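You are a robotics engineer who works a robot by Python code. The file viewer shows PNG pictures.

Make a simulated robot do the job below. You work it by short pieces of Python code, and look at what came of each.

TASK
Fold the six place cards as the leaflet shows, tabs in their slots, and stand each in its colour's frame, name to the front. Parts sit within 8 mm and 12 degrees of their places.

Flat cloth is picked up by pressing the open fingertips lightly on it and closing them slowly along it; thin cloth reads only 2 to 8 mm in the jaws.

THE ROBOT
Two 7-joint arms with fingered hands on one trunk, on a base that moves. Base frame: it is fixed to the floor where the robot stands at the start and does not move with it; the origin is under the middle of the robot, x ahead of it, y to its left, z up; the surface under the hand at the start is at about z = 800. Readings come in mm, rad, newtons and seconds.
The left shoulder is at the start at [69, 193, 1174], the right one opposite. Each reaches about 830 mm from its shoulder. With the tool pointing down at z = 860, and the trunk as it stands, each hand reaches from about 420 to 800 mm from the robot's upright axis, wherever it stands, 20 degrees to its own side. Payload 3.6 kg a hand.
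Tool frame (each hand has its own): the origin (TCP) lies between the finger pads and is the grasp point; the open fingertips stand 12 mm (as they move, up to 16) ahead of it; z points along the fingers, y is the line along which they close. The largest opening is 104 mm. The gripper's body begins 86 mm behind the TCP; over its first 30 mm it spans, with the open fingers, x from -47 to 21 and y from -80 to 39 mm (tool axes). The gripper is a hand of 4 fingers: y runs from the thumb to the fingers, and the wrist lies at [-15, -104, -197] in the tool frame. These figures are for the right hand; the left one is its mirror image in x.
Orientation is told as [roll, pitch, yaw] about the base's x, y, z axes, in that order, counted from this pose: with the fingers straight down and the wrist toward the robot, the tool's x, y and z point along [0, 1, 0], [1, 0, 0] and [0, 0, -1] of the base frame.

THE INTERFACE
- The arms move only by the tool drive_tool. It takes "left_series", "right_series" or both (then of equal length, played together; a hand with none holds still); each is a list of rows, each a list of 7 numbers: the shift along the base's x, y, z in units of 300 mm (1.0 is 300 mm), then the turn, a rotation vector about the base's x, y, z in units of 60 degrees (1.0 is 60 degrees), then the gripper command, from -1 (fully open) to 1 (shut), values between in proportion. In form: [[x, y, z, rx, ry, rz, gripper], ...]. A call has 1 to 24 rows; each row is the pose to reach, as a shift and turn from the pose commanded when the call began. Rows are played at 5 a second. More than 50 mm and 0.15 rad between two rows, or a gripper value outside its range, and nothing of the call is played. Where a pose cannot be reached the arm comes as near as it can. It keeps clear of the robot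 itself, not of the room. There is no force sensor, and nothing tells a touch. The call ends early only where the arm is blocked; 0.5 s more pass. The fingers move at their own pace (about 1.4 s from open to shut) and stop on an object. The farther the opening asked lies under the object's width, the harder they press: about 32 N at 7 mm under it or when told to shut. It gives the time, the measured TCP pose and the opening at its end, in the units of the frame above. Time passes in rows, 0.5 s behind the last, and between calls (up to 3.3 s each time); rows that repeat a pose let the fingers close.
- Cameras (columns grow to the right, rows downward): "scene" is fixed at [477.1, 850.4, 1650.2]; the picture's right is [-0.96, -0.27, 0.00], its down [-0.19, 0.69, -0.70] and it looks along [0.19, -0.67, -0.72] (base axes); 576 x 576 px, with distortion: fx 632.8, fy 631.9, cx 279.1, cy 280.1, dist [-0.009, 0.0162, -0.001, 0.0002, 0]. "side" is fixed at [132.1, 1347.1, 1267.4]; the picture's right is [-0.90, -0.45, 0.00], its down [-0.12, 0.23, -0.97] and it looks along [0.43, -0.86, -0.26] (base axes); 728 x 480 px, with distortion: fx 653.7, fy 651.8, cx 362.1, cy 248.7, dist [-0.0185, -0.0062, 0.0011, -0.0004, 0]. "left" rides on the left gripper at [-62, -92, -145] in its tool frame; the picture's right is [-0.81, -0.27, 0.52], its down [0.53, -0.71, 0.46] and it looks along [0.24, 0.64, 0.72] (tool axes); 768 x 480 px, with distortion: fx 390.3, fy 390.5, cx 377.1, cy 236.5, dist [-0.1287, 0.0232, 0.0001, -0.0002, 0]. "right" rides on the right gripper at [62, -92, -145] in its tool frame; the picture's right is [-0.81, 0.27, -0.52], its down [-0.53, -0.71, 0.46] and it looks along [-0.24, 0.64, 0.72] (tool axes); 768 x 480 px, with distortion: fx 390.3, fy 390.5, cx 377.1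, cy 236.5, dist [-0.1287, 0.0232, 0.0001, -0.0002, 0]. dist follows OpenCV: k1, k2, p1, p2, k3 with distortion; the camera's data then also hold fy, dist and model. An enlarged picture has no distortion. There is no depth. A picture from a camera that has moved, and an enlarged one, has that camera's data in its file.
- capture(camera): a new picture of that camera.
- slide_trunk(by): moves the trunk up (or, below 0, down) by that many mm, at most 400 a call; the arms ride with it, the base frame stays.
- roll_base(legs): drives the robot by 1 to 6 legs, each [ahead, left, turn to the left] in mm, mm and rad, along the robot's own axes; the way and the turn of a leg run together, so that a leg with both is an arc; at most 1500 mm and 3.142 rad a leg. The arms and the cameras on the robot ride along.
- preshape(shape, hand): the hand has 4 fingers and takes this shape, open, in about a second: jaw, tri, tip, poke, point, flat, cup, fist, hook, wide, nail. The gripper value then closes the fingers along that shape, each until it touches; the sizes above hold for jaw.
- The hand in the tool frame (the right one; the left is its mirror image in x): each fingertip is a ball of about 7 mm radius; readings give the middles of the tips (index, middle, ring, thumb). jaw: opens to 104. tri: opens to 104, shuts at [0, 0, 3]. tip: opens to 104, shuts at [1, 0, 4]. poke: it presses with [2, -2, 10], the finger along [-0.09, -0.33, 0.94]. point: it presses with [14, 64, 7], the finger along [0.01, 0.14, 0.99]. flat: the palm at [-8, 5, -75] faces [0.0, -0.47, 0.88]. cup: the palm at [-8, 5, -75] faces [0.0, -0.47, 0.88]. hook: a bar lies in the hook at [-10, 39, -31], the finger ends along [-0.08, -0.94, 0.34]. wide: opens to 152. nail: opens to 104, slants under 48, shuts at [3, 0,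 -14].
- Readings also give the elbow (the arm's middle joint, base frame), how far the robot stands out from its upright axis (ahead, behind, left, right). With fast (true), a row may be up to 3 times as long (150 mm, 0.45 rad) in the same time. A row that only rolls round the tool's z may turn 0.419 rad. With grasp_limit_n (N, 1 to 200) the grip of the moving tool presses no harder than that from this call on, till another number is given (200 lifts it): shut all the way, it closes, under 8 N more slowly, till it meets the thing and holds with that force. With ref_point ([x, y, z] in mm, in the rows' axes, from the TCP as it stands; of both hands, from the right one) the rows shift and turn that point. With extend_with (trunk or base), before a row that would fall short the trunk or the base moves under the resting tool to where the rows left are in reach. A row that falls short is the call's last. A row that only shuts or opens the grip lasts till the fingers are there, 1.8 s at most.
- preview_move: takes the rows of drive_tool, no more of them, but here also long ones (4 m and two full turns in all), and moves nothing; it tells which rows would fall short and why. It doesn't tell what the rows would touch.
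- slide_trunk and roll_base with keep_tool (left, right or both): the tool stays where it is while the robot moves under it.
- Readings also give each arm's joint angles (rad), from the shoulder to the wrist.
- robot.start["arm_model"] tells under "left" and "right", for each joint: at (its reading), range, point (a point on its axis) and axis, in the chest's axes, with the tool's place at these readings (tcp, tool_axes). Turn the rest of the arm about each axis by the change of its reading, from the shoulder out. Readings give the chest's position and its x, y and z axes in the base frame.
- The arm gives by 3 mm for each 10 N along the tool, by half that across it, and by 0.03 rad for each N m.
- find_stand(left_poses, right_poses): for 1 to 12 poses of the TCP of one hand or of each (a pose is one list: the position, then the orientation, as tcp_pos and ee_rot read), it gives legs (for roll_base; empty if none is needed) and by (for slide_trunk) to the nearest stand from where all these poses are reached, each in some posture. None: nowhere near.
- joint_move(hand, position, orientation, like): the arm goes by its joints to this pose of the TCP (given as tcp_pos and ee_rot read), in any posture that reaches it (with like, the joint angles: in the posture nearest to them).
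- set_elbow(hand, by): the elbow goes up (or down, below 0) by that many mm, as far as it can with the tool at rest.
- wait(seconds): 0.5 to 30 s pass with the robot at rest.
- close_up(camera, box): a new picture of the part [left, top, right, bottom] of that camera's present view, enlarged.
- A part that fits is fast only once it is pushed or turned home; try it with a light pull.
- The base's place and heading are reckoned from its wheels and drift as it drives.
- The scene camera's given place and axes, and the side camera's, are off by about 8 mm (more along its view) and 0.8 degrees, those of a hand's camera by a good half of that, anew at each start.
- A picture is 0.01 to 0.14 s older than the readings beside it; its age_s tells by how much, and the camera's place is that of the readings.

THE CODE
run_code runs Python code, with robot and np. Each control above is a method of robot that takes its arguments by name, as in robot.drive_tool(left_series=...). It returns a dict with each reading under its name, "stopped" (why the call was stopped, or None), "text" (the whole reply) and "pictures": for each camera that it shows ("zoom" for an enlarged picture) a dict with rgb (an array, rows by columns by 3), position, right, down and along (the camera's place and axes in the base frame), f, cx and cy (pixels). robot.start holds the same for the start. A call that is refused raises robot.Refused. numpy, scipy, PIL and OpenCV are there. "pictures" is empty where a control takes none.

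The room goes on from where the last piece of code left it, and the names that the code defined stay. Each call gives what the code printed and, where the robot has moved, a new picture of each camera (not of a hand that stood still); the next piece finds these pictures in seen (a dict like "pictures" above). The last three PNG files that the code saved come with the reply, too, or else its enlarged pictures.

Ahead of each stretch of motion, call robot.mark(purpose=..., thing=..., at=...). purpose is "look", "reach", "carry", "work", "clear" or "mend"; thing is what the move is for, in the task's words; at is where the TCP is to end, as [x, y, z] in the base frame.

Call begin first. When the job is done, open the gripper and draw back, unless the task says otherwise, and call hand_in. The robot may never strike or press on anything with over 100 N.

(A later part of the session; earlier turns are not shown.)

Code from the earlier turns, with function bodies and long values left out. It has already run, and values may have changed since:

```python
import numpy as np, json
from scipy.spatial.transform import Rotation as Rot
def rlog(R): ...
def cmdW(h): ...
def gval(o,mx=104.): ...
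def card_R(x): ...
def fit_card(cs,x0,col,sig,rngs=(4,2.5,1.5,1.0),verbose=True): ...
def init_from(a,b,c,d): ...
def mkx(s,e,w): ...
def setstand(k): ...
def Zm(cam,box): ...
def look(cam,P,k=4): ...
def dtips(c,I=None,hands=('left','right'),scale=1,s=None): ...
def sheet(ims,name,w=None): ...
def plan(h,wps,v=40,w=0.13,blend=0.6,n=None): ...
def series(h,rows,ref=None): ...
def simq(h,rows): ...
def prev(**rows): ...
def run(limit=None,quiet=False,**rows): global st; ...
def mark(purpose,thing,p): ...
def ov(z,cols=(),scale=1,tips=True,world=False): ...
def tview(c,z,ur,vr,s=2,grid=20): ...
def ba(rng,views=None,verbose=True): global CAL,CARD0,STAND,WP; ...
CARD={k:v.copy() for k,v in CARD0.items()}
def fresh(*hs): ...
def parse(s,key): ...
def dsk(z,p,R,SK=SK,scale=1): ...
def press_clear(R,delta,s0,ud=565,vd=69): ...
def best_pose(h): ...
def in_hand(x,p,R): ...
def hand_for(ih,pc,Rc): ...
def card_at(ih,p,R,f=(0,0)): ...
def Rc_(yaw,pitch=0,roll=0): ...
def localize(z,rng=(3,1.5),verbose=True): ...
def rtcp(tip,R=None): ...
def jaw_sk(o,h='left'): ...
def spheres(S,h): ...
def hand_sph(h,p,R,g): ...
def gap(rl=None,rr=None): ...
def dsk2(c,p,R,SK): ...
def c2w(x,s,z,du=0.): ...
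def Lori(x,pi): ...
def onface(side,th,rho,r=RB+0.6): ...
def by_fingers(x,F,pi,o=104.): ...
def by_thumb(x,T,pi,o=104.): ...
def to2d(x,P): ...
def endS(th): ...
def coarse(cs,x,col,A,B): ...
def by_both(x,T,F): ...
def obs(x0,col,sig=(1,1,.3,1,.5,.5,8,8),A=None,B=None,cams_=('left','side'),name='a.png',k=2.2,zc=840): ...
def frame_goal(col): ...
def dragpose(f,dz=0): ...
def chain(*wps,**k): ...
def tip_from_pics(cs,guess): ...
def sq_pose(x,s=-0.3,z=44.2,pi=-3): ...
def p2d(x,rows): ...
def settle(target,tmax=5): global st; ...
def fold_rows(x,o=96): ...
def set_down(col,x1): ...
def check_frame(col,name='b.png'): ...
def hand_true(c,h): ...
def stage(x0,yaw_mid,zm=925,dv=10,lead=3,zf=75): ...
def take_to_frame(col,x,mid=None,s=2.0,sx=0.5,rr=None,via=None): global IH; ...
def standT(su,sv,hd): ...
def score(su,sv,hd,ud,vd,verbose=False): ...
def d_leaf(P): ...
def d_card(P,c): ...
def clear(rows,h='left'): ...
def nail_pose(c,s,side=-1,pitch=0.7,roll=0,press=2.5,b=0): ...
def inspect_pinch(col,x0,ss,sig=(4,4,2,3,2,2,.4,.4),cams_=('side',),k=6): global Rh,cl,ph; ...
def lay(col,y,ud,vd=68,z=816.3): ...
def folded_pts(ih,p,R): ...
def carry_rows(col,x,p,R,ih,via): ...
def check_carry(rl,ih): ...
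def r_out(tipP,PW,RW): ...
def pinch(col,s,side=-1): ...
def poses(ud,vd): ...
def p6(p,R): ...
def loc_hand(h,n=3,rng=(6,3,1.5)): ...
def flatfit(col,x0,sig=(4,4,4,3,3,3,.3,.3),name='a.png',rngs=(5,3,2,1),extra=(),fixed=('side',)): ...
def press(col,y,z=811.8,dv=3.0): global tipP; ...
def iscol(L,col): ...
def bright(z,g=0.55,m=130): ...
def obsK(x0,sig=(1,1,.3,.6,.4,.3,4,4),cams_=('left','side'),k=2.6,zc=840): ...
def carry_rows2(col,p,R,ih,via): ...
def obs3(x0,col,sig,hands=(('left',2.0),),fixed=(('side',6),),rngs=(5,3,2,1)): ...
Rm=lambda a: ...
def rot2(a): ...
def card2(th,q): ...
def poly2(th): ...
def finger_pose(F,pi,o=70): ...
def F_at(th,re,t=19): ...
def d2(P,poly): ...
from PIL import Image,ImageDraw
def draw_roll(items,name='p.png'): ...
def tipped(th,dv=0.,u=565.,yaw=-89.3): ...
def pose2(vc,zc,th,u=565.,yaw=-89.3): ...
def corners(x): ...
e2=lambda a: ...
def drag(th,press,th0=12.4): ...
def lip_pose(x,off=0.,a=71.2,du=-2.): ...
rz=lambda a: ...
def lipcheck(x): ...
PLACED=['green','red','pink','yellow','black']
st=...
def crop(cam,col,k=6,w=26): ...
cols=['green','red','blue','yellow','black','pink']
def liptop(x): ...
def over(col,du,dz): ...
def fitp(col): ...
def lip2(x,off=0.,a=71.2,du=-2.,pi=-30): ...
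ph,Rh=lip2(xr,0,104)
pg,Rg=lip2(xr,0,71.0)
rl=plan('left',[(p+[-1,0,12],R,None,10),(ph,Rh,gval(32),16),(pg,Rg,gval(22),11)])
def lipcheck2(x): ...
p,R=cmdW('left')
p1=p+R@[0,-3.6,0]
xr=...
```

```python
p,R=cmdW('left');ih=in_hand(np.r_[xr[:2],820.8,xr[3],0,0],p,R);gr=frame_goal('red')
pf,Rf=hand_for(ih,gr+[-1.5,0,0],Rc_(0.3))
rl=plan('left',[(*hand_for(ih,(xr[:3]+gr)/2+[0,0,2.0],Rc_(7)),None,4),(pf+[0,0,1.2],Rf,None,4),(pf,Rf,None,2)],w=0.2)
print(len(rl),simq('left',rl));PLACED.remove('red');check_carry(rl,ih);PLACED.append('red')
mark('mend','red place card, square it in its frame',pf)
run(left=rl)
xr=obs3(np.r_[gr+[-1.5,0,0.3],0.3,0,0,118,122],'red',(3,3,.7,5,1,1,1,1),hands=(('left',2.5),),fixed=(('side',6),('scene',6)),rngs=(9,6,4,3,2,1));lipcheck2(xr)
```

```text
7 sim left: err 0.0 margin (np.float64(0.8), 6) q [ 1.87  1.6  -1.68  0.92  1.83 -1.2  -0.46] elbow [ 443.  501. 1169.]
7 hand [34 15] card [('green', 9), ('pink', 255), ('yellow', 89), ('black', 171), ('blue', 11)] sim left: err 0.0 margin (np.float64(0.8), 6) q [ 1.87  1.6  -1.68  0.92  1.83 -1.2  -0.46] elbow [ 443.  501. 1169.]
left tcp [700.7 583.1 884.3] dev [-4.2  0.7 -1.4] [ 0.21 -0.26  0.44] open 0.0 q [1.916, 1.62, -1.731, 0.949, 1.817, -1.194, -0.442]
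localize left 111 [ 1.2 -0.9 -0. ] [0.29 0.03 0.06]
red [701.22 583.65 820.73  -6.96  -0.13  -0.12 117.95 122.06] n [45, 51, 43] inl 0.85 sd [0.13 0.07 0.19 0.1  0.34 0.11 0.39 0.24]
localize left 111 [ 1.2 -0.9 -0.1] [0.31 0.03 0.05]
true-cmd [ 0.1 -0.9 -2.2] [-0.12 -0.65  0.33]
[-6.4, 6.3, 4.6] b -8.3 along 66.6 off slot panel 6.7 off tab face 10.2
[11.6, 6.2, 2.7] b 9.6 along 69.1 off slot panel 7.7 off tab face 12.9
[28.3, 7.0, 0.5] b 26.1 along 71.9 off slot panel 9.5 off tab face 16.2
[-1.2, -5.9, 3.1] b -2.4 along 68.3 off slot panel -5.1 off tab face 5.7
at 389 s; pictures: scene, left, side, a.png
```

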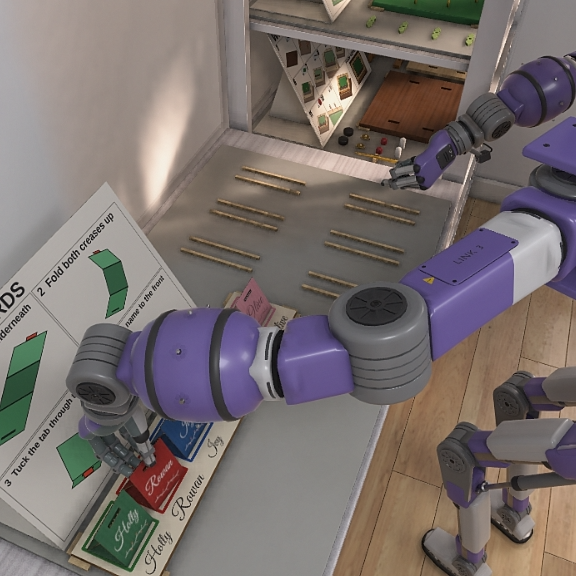

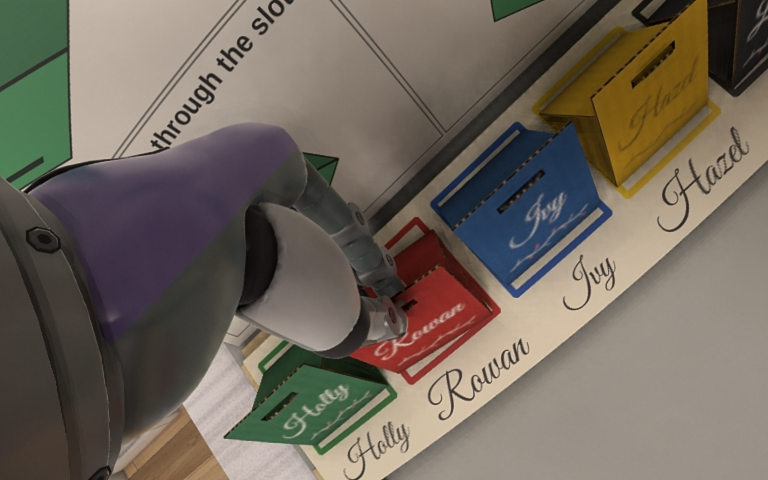

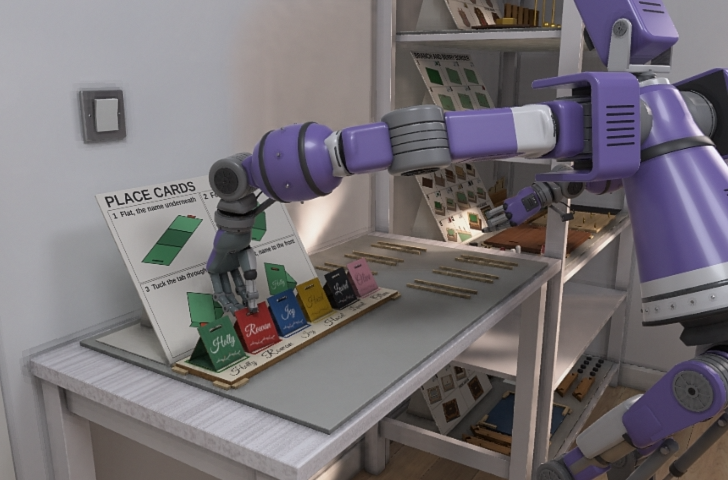

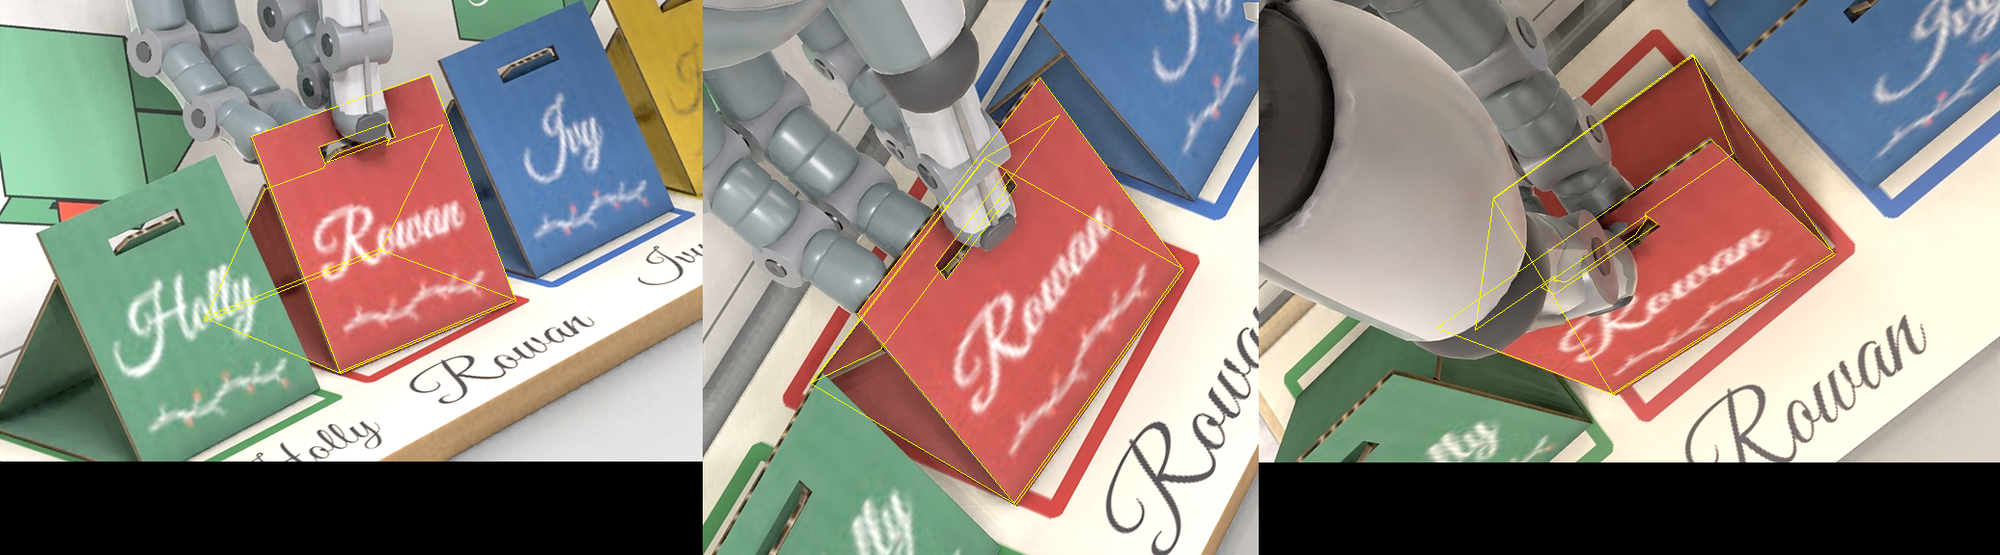

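```python
p,R=cmdW('left');ih=in_hand(np.r_[xr[:2],820.8,xr[3],0,0],p,R)
pf,Rf=hand_for(ih,gr+[-1.5,0,0],Rc_(0));pm,Rm_=hand_for(ih,gr+[-1.5,-0.3,0.5],Rc_(-3))
ry=lambda a:Rot.from_euler('y',a,degrees=True).as_matrix()
rl=[(pm,Rm_,1),(pf,Rf,1)]+[(pf+[du,0,dz],ry(a)@Rf,1) for du,dz,a in((0.6,-1.8,0.6),(1.6,-3.6,1.6),(2.8,-5.0,2.5),(2.8,-5.0,2.5),(2.8,-1.6,2.5))]
mark('work','red place card (press the tuck home)',rl[-1][0])
run(left=rl)
xr=obs3(np.r_[gr,0,0,0,119,121.5],'red',(3,3,.4,5,.6,1,2,2),hands=(('left',2.5),),fixed=(('side',6),('scene',6)),rngs=(7,4,3,2,1));lipcheck2(xr)
```

```text
left tcp [704.5 583.3 882. ] dev [-3.2 -0.3 -2.1] [ 0.13 -0.14  0.17] open 0.0 q [1.897, 1.559, -1.73, 0.848, 1.822, -1.232, -0.36]
localize left 113 [ 2.7 -0.7 -0.1] [0.18 0.02 0.07]
red [701.63 584.72 820.71  -1.06  -0.04  -0.06 119.74 121.11] n [46, 47, 41] inl 0.89 sd [0.13 0.07 0.19 0.1  0.35 0.12 0.4  0.24]
localize left 113 [ 2.6 -0.7 -0.1] [0.19 0.02 0.07]
true-cmd [ 1.1 -1.  -2. ] [-0.08 -0.52  0.16]
[-6.5, 4.8, 4.2] b -8.6 along 67.3 off slot panel 6.4 off tab face 10.6
[11.7, 5.3, 2.4] b 9.5 along 69.6 off slot panel 7.8 off tab face 13.2
[28.0, 4.5, -0.2] b 25.8 along 72.6 off slot panel 7.8 off tab face 15.8
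[0.4, -7.5, 2.8] b -1.1 along 69.0 off slot panel -5.5 off tab face 6.2
at 390 s; pictures: scene, left, side, a.png
```

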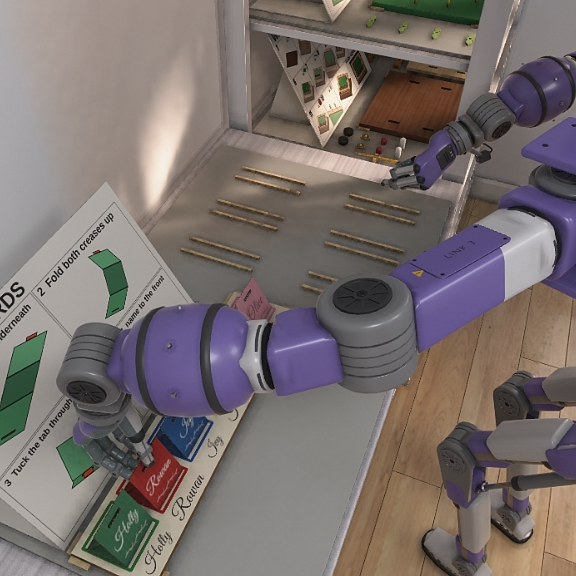

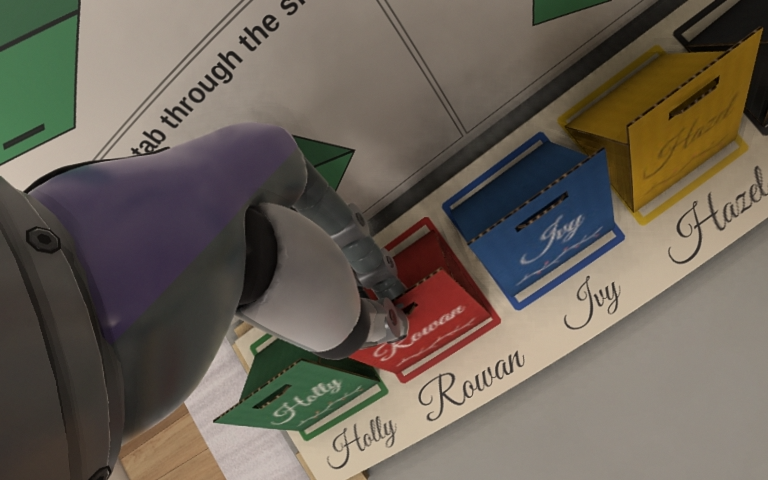

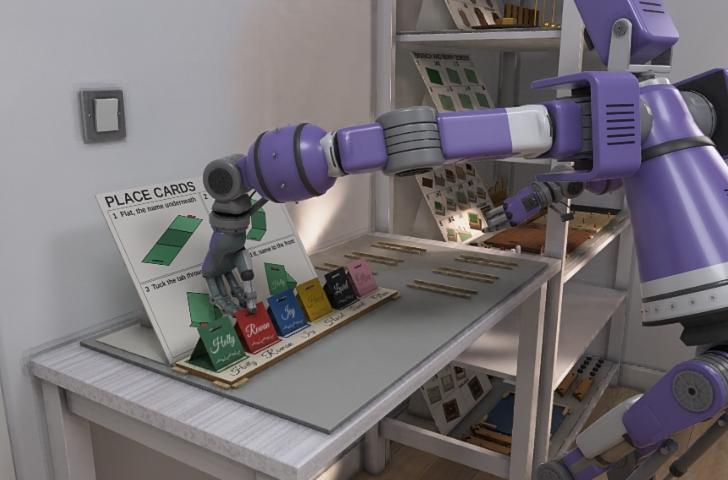

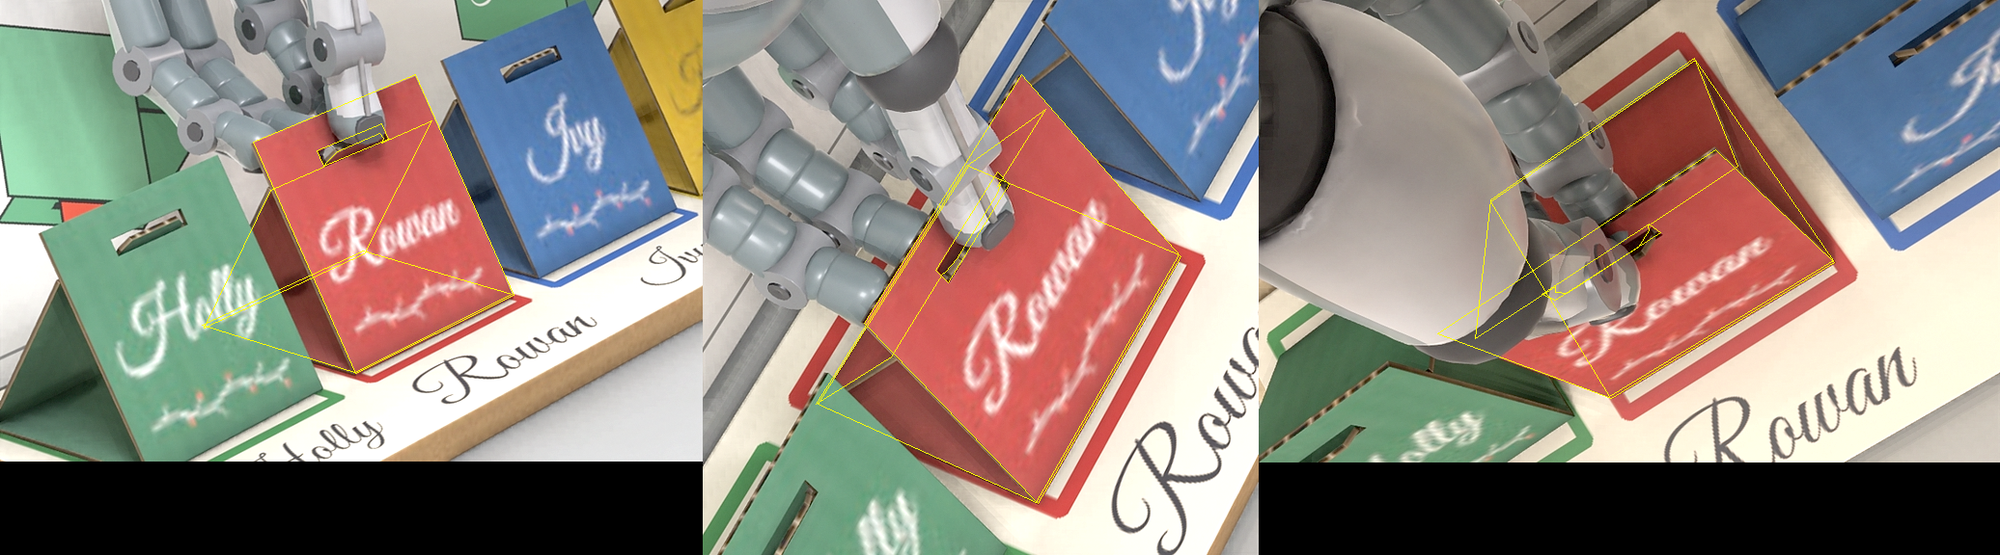

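```python
p,R=cmdW('left');mark('clear','red place card',p)
run(left=[(p,R,gval(30))])
CARD['red']=xr.copy();xr=fitp('red');CARD['red']=xr.copy()
Image.fromarray(np.vstack([np.hstack([crop(cam,c) for c in cols]) for cam in('side','right')])).save('b.png')
```

```text
left tcp [704.5 584.2 881.4] dev [-3.2  0.6 -2.7] [ 0.03 -0.13  0.23] open 28.3 q [1.895, 1.559, -1.731, 0.848, 1.826, -1.23, -0.36]
localize left 75 [-2.7 -1.1 -0.8] [-0.13  0.02  0.16]
red [701.62 584.7  820.73  -1.12   0.01   0.04 119.72 121.03] n [50, 50, 26] inl 0.8 sd [0.17 0.09 0.12 0.11 0.17 0.11 0.24 0.17]
off [-1.   0.3]
at 392 s; pictures: scene, left, side, a.png, b.png
```

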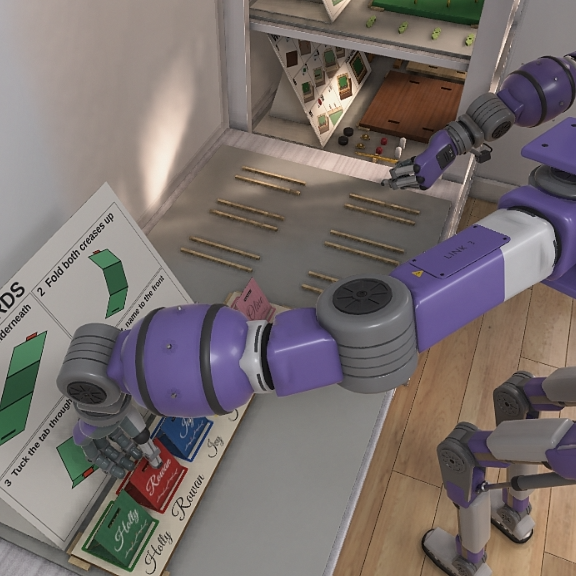

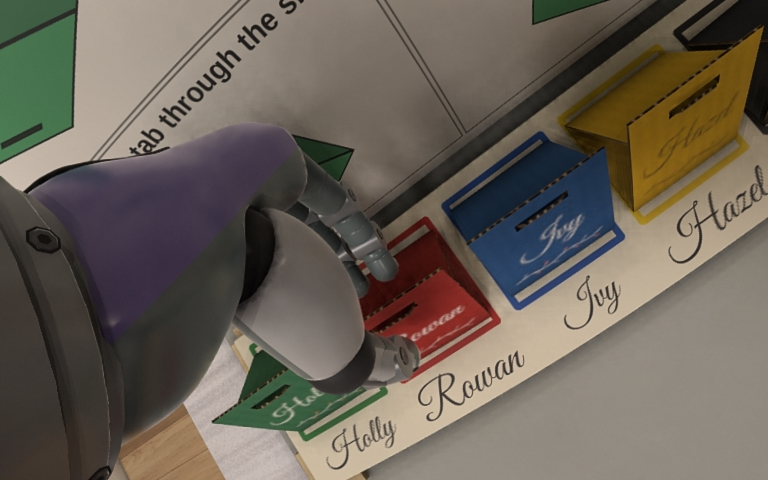

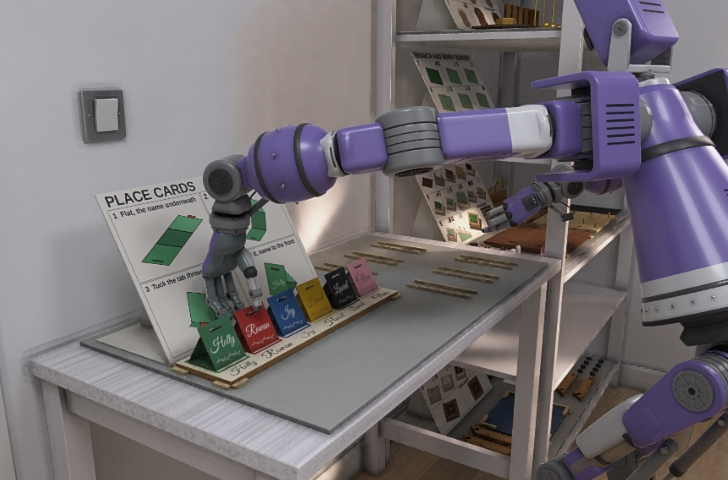

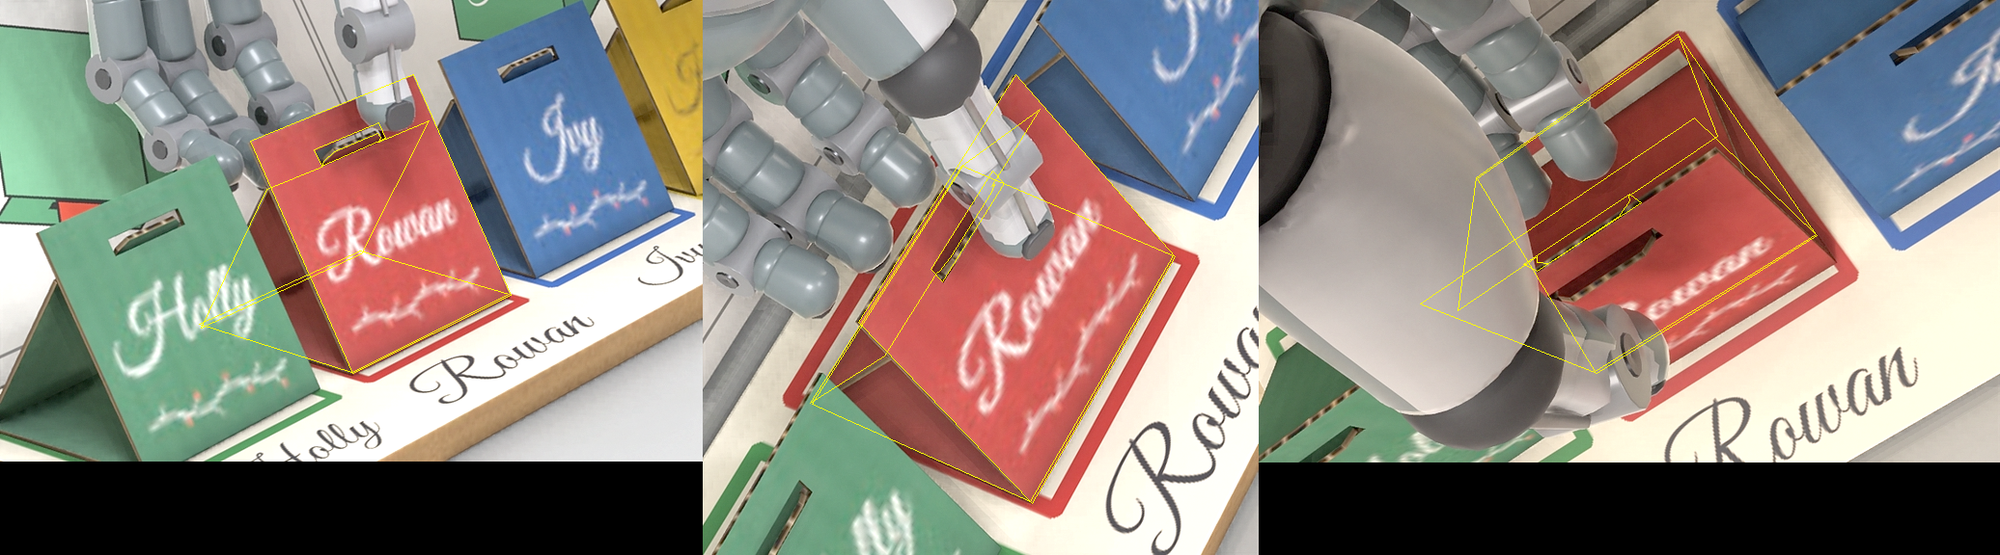

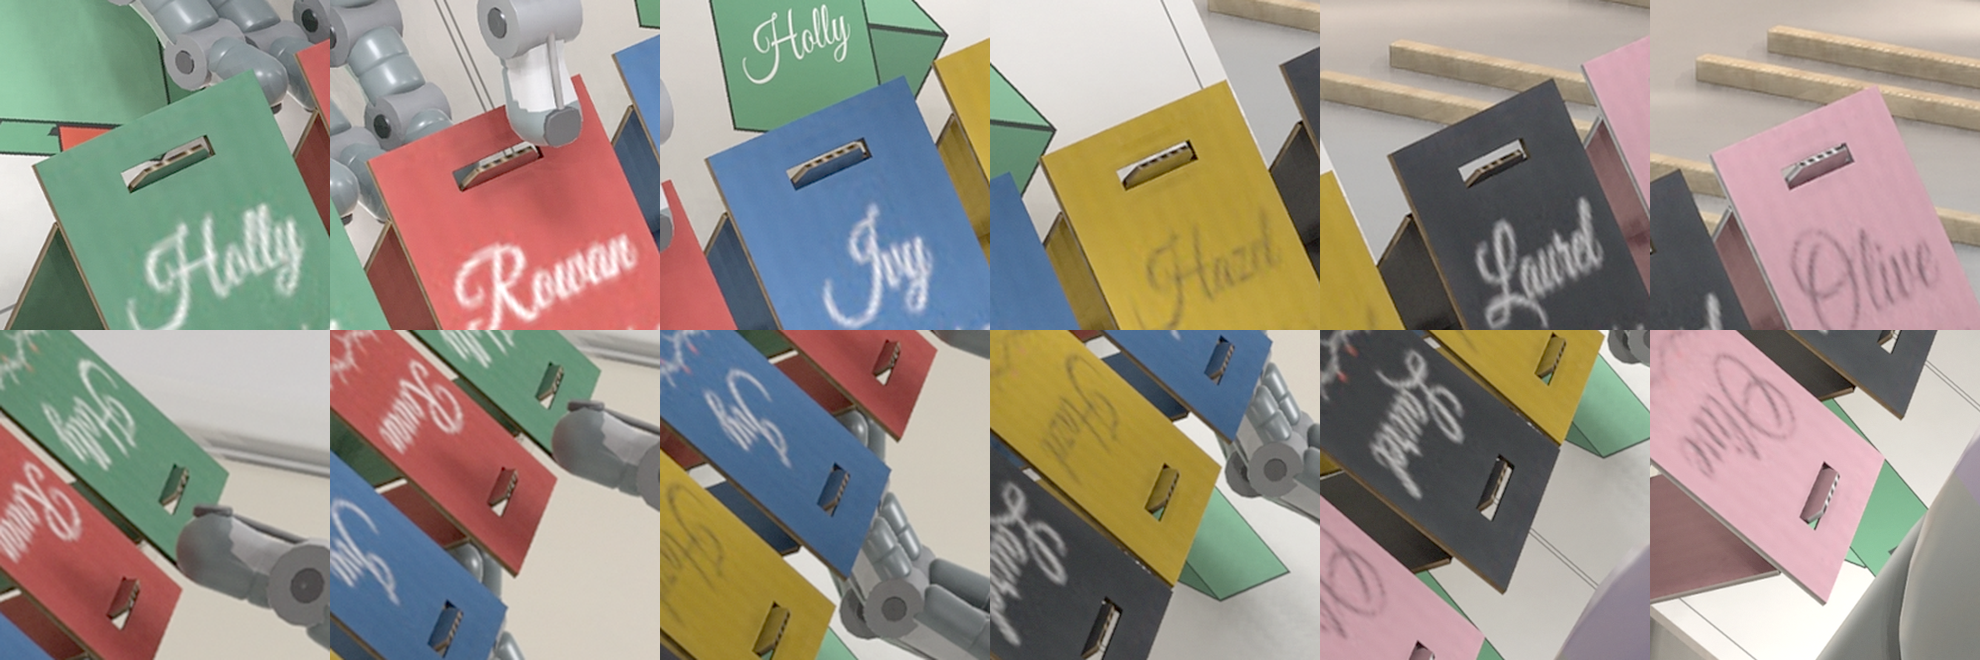

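```python
OF=np.array([-0.6,0.6,1.6]);p,R=cmdW('left');xk=CARD['black'].copy();xk2=xk.copy();xk2[3]=-4.5
def lipk(a): return lip2(xk,0,a)[0],lip2(xk2,0,a)[1]
pg,Rg=lipk(71.0)
rl=plan('left',[(p-R[:,2]*26,R,None,16),(p-R[:,2]*42+[0,-22,0],R,None,25),(lipk(113)[0]+[0,22,0],Rg,None,42),(lipk(98)[0],Rg,None,20),(pg,Rg,gval(22),10)])
print(len(rl),clear(rl),simq('left',rl),robot.preview_move(left_series=series('left',rl))['text'][:25])
assert min(c[0] for c in clear(rl))>20 and min(c[1] for c in clear(rl))>5
mark('work','black place card (press the tuck home)',pg)
run(left=rl)
xk=obs3(xk,'black',(2,2,.2,2,.2,.2,1,1),hands=(('left',2.5),),fixed=(('side',6),),rngs=(4,3,2,1));lipcheck2(xk)
```

```text
14 [(30, 13), (30, 17), (30, 27), (30, 34), (32, 34), (33, 34), (35, 33), (36, 33), (37, 32), (37, 24), (37, 15), (37, 9), (38, 7), (38, 6)] sim left: err 0.0 margin (np.float64(0.65), 6) q [ 1.86  1.54 -1.59  1.69  1.45 -1.23  0.56] elbow [ 459.  491. 1168.] every row is in reach
lef
left tcp [702.1 338.2 883.4] dev [-2.3  0.5 -1.7] [0.06 0.07 0.36] open 22.6 q [1.843, 1.548, -1.576, 1.703, 1.452, -1.227, 0.567]
localize left 131 [ 2.3 -1.2 -0.3] [ 0.02 -0.03  0.11]
black [701.58 339.03 819.17   2.45   2.84   0.08 115.01 123.47] n [46, 41] inl 0.79 sd [0.19 0.13 0.18 0.15 0.39 0.15 0.36 0.26]
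localize left 131 [ 2.3 -1.2 -0.3] [ 0.02 -0.02  0.11]
true-cmd [ 1.2 -0.8 -1.6] [ 0.03 -0.11  0.19]
[-5.9, 18.1, 4.2] b -9.7 along 66.8 off slot panel 18.0 off tab face 16.3
[10.7, 18.1, 3.8] b 6.8 along 68.1 off slot panel 19.7 off tab face 18.3
[27.6, 19.7, 0.2] b 23.2 along 72.6 off slot panel 23.1 off tab face 23.9
[0.5, -18.8, 3.1] b 0.4 along 68.3 off slot panel -18.0 off tab face -1.2
at 395 s; pictures: scene, left, side, a.png
```

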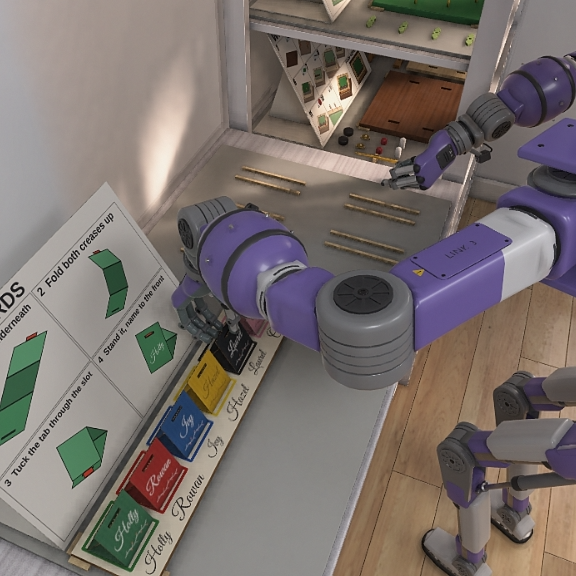

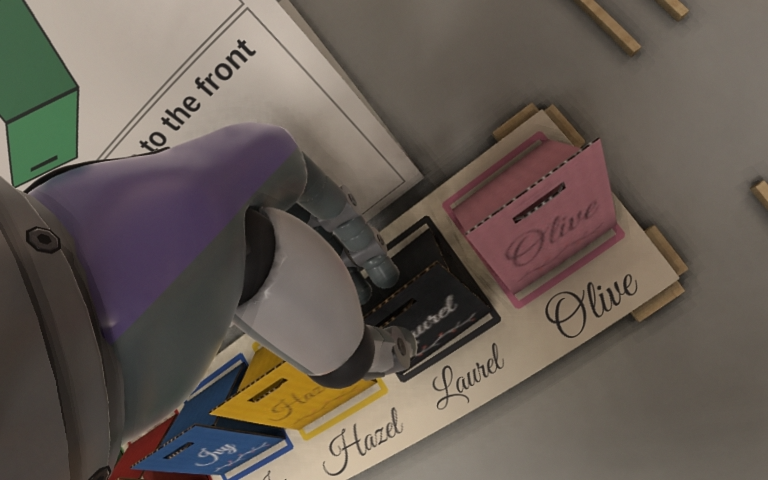

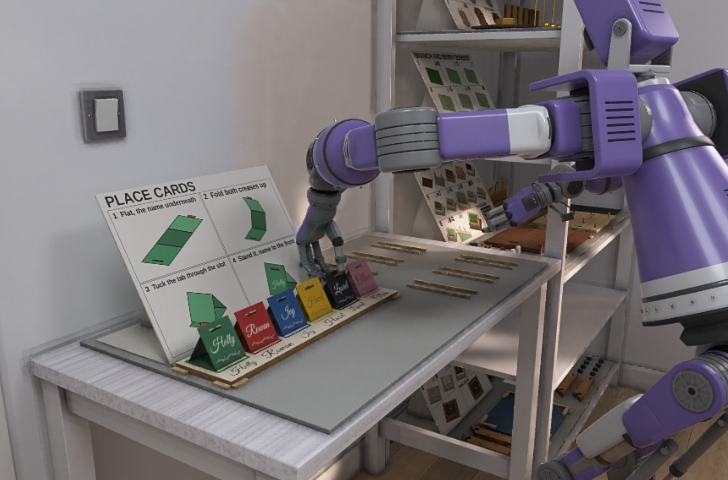

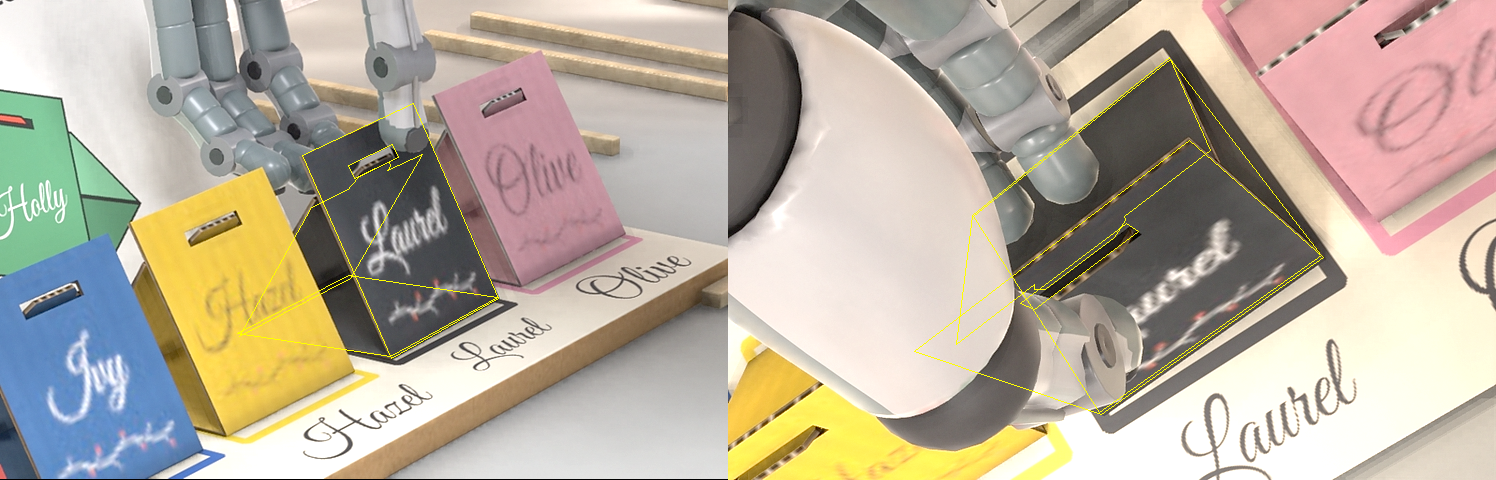

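```python
p,R=cmdW('left')
run(left=[(p,R,gval(10)),(p,R,gval(3)),(p,R,gval(0)),(p,R,gval(0))],limit=8)
x0=np.r_[701.8,339,820.8,1.5,0,0,118,122.2]
xk=obs3(x0,'black',(3,3,.1,6,.1,.3,.7,.7),hands=(('left',2.5),),fixed=(('side',6),('scene',6)),rngs=(8,5,3,2,1));lipcheck2(xk)
```

```text
left tcp [702.1 338.  883.7] dev [-2.3  0.3 -1.4] [-0.   -0.04  0.27] open 0.0 q [1.843, 1.548, -1.576, 1.703, 1.452, -1.227, 0.567]
localize left 129 [ 2.3 -1.1 -0.4] [ 0.04 -0.03  0.1 ]
black [700.19 338.79 820.78   6.49   0.95   0.04 117.66 121.94] n [48, 42, 43] inl 0.77 sd [0.12 0.08 0.08 0.11 0.22 0.11 0.25 0.22]
localize left 129 [ 2.3 -1.1 -0.4] [ 0.04 -0.02  0.1 ]
true-cmd [ 1.2 -0.9 -1.5] [-0.03 -0.14  0.16]
[-5.2, 5.5, 4.6] b -8.2 along 66.5 off slot panel 5.7 off tab face 9.4
[10.5, 5.1, 3.1] b 7.2 along 69.4 off slot panel 7.9 off tab face 12.9
[27.9, 2.1, 1.2] b 24.6 along 72.8 off slot panel 7.8 off tab face 15.8
[-0.6, -7.3, 3.1] b -1.7 along 68.4 off slot panel -6.2 off tab face 4.9
at 398 s; pictures: scene, left, side, a.png
```

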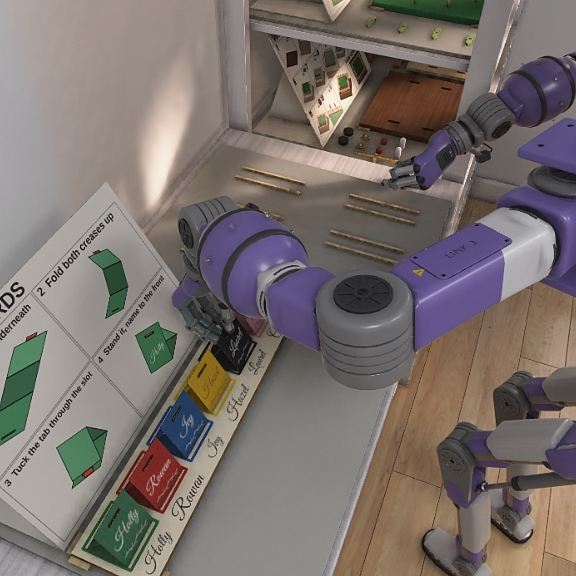

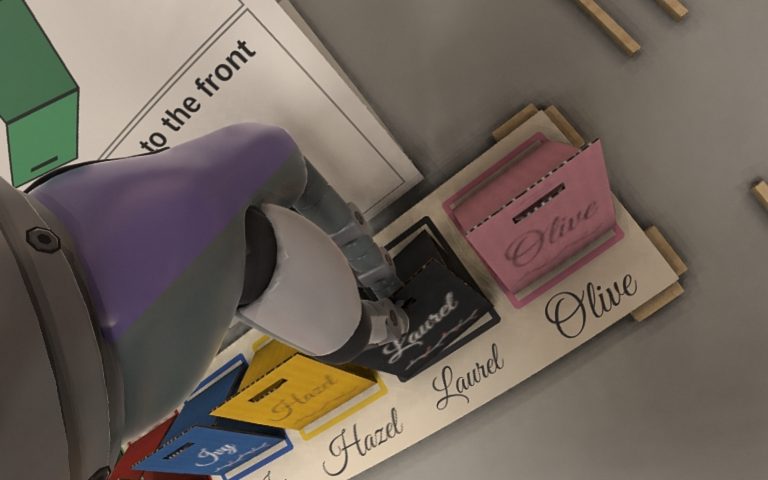

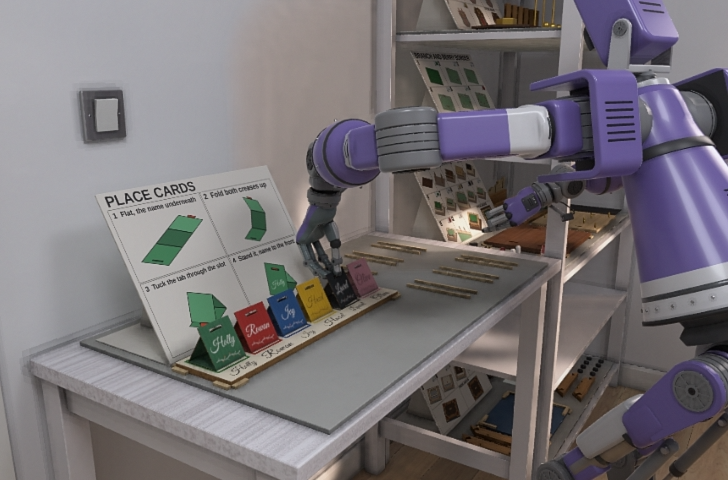

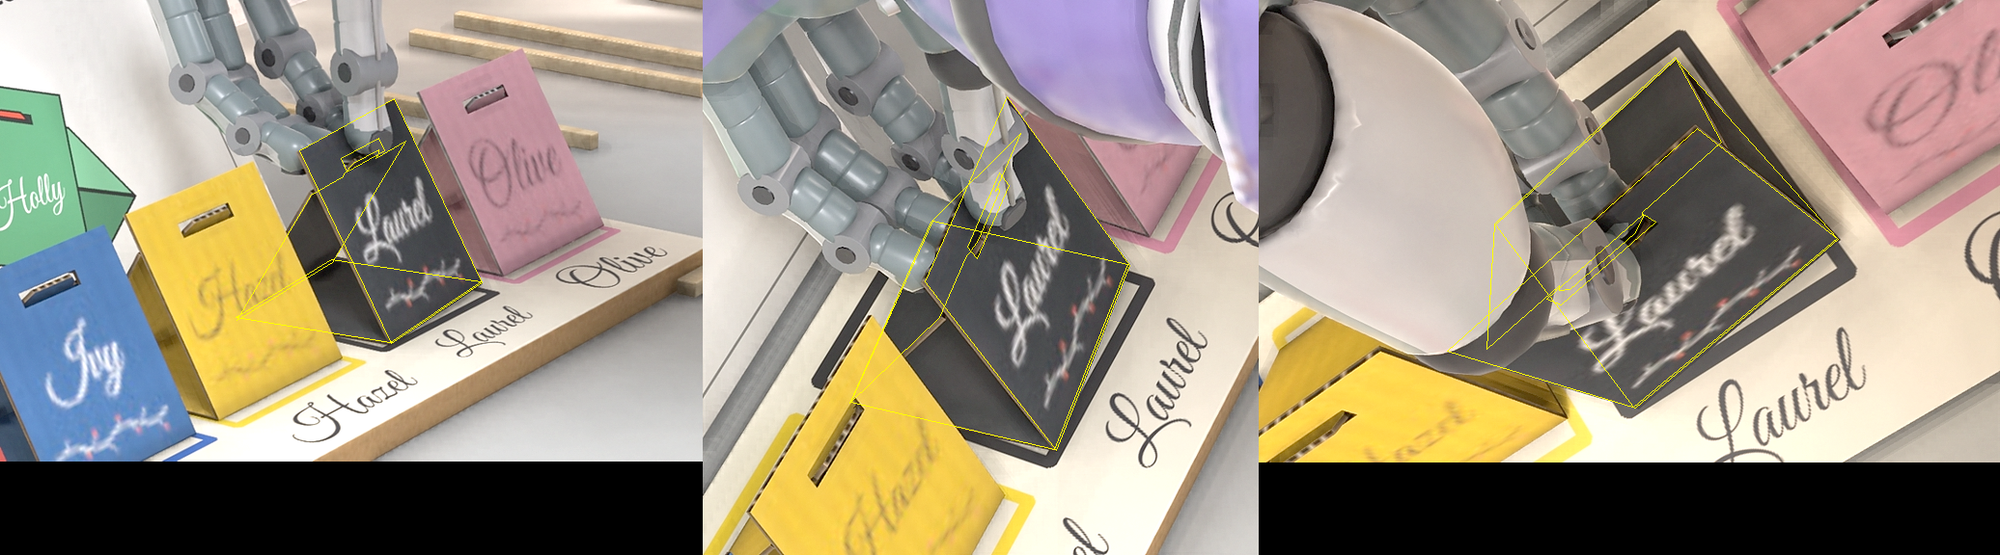

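```python
gk=frame_goal('black');p,R=cmdW('left');ih=in_hand(np.r_[xk[:2],820.8,xk[3],0,0],p,R)
pf,Rf=hand_for(ih,gk+[-1.0,0,0],Rc_(2.2));pm,Rm_=hand_for(ih,gk+[-1.6,0,0.6],Rc_(4))
rl=[(pm,Rm_,1),(pf,Rf,1)]+[(pf+[du,0,dz],ry(a)@Rf,1) for du,dz,a in((0.6,-1.8,0.6),(1.6,-3.6,1.6),(2.8,-5.0,2.5),(2.8,-5.0,2.5),(2.8,-1.6,2.5))]
mark('work','black place card (press the tuck home)',rl[-1][0])
run(left=rl)
xk=obs3(np.r_[gk,0,0,0,119.3,121.3],'black',(3,3,.1,5,.1,.3,1.5,1.5),hands=(('left',2.5),),fixed=(('side',6),('scene',6)),rngs=(7,4,3,2,1));lipcheck2(xk);print(xk[:3]-gk)
```

```text
left tcp [705.  335.5 881.9] dev [-3.5 -1.7 -1.6] [0.03 0.3  0.49] open 0.0 q [1.836, 1.501, -1.566, 1.632, 1.499, -1.264, 0.457]
localize left 136 [ 2.7 -1.8 -0.3] [ 0.02 -0.04  0.11]
black [703.49 337.82 820.68   1.75   0.02   0.16 118.86 121.66] n [45, 42, 39] inl 0.73 sd [0.12 0.09 0.1  0.11 0.1  0.12 0.19 0.17]
localize left 134 [ 2.7 -1.8 -0.3] [ 0.03 -0.05  0.11]
true-cmd [ 0.8 -1.9 -1.4] [0.06 0.06 0.28]
[-5.2, 5.5, 4.6] b -8.2 along 65.9 off slot panel 6.1 off tab face 9.3
[10.6, 3.3, 2.9] b 7.5 along 68.9 off slot panel 6.5 off tab face 12.1
[27.6, -0.1, 0.3] b 24.6 along 72.9 off slot panel 5.9 off tab face 15.3
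[0.3, -7.1, 3.6] b -0.9 along 67.7 off slot panel -5.4 off tab face 5.2
[ 0.89 -0.73 -0.11]
at 399 s; pictures: scene, left, side, a.png
```

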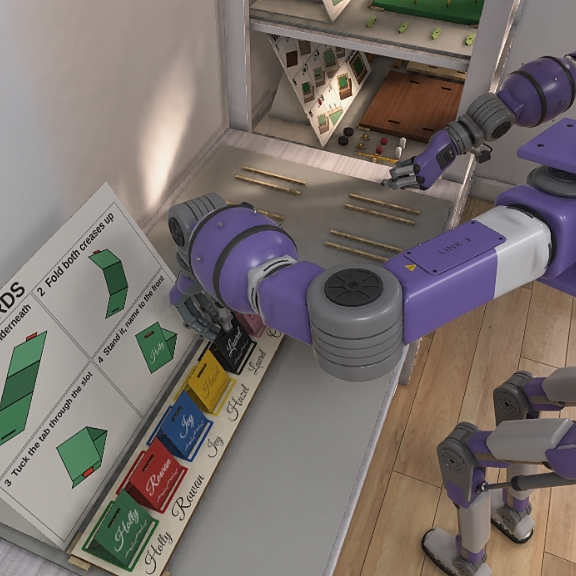

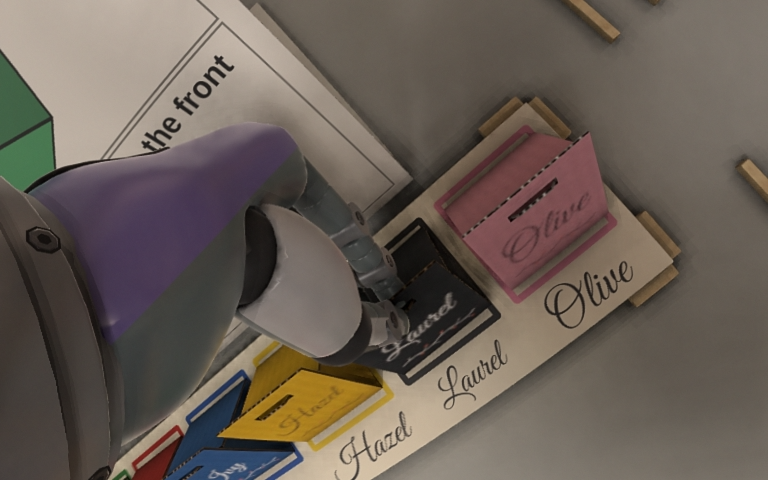

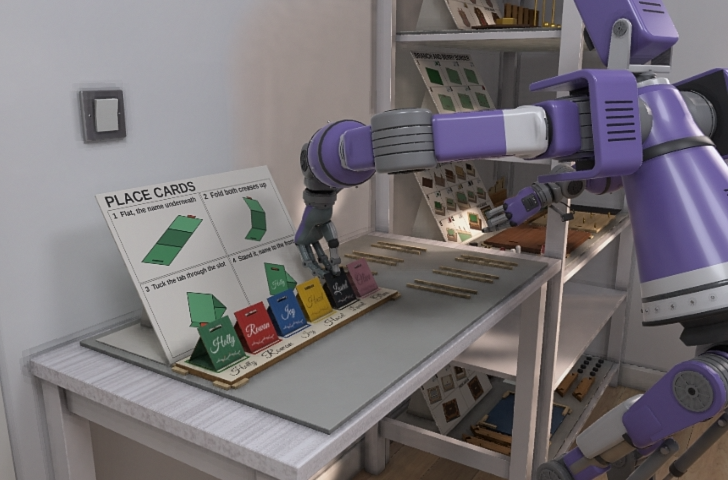

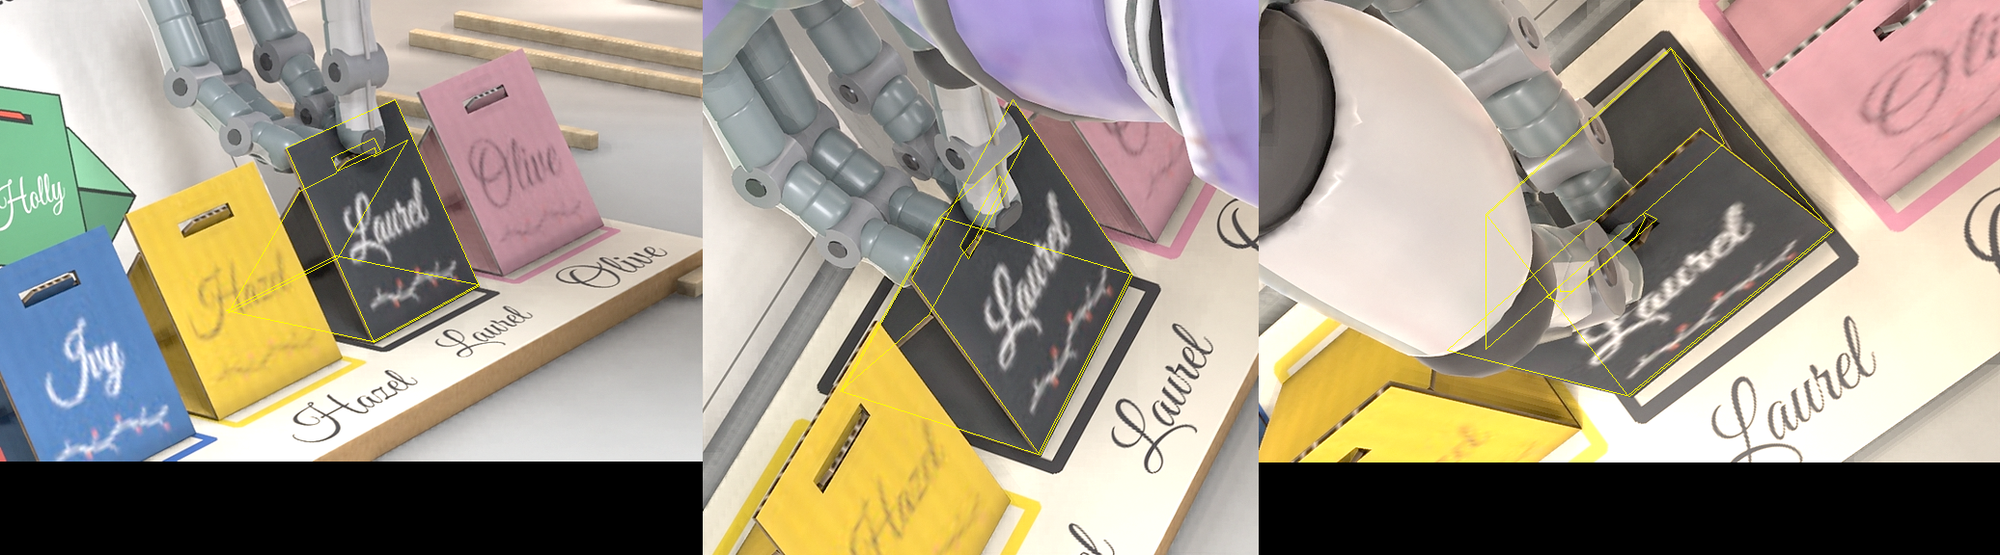

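```python
p,R=cmdW('left')
rl=[(p+[du,0,dz],ry(a)@R,1) for du,dz,a in((0.2,-2.4,0.4),(1.0,-4.4,1.0),(1.0,-4.4,1.0),(1.0,-0.7,1.0))]
run(left=rl,quiet=True);p,R=cmdW('left');mark('clear','black place card',p)
run(left=[(p,R,gval(30))])
xk=obs3(np.r_[xk[:6],119.3,121.3],'black',(3,3,.1,5,.1,.3,1.5,1.5),hands=(('left',2.5),),fixed=(('side',6),('scene',6)),rngs=(5,3,2,1));print(xk[:3]-gk);CARD['black']=xk.copy()
Image.fromarray(np.vstack([np.hstack([crop(cam,c) for c in cols]) for cam in('side','right')])).save('b.png')
```

```text
left tcp [706.3 336.6 881.3] dev [-3.3 -0.5 -1.5] [-0.1  -0.28  0.49] open 29.2 q [1.833, 1.494, -1.564, 1.618, 1.508, -1.265, 0.447]
localize left 130 [ 3.4 -1.2 -0.4] [ 0.04 -0.01  0.11]
black [704.75 337.56 820.42   0.78  -0.01  -0.18 118.02 122.39] n [44, 45, 37] inl 0.74 sd [0.22 0.16 0.12 0.16 0.11 0.18 0.26 0.26]
[ 2.15 -0.99 -0.38]
at 402 s; pictures: scene, left, side, a.png, b.png
```

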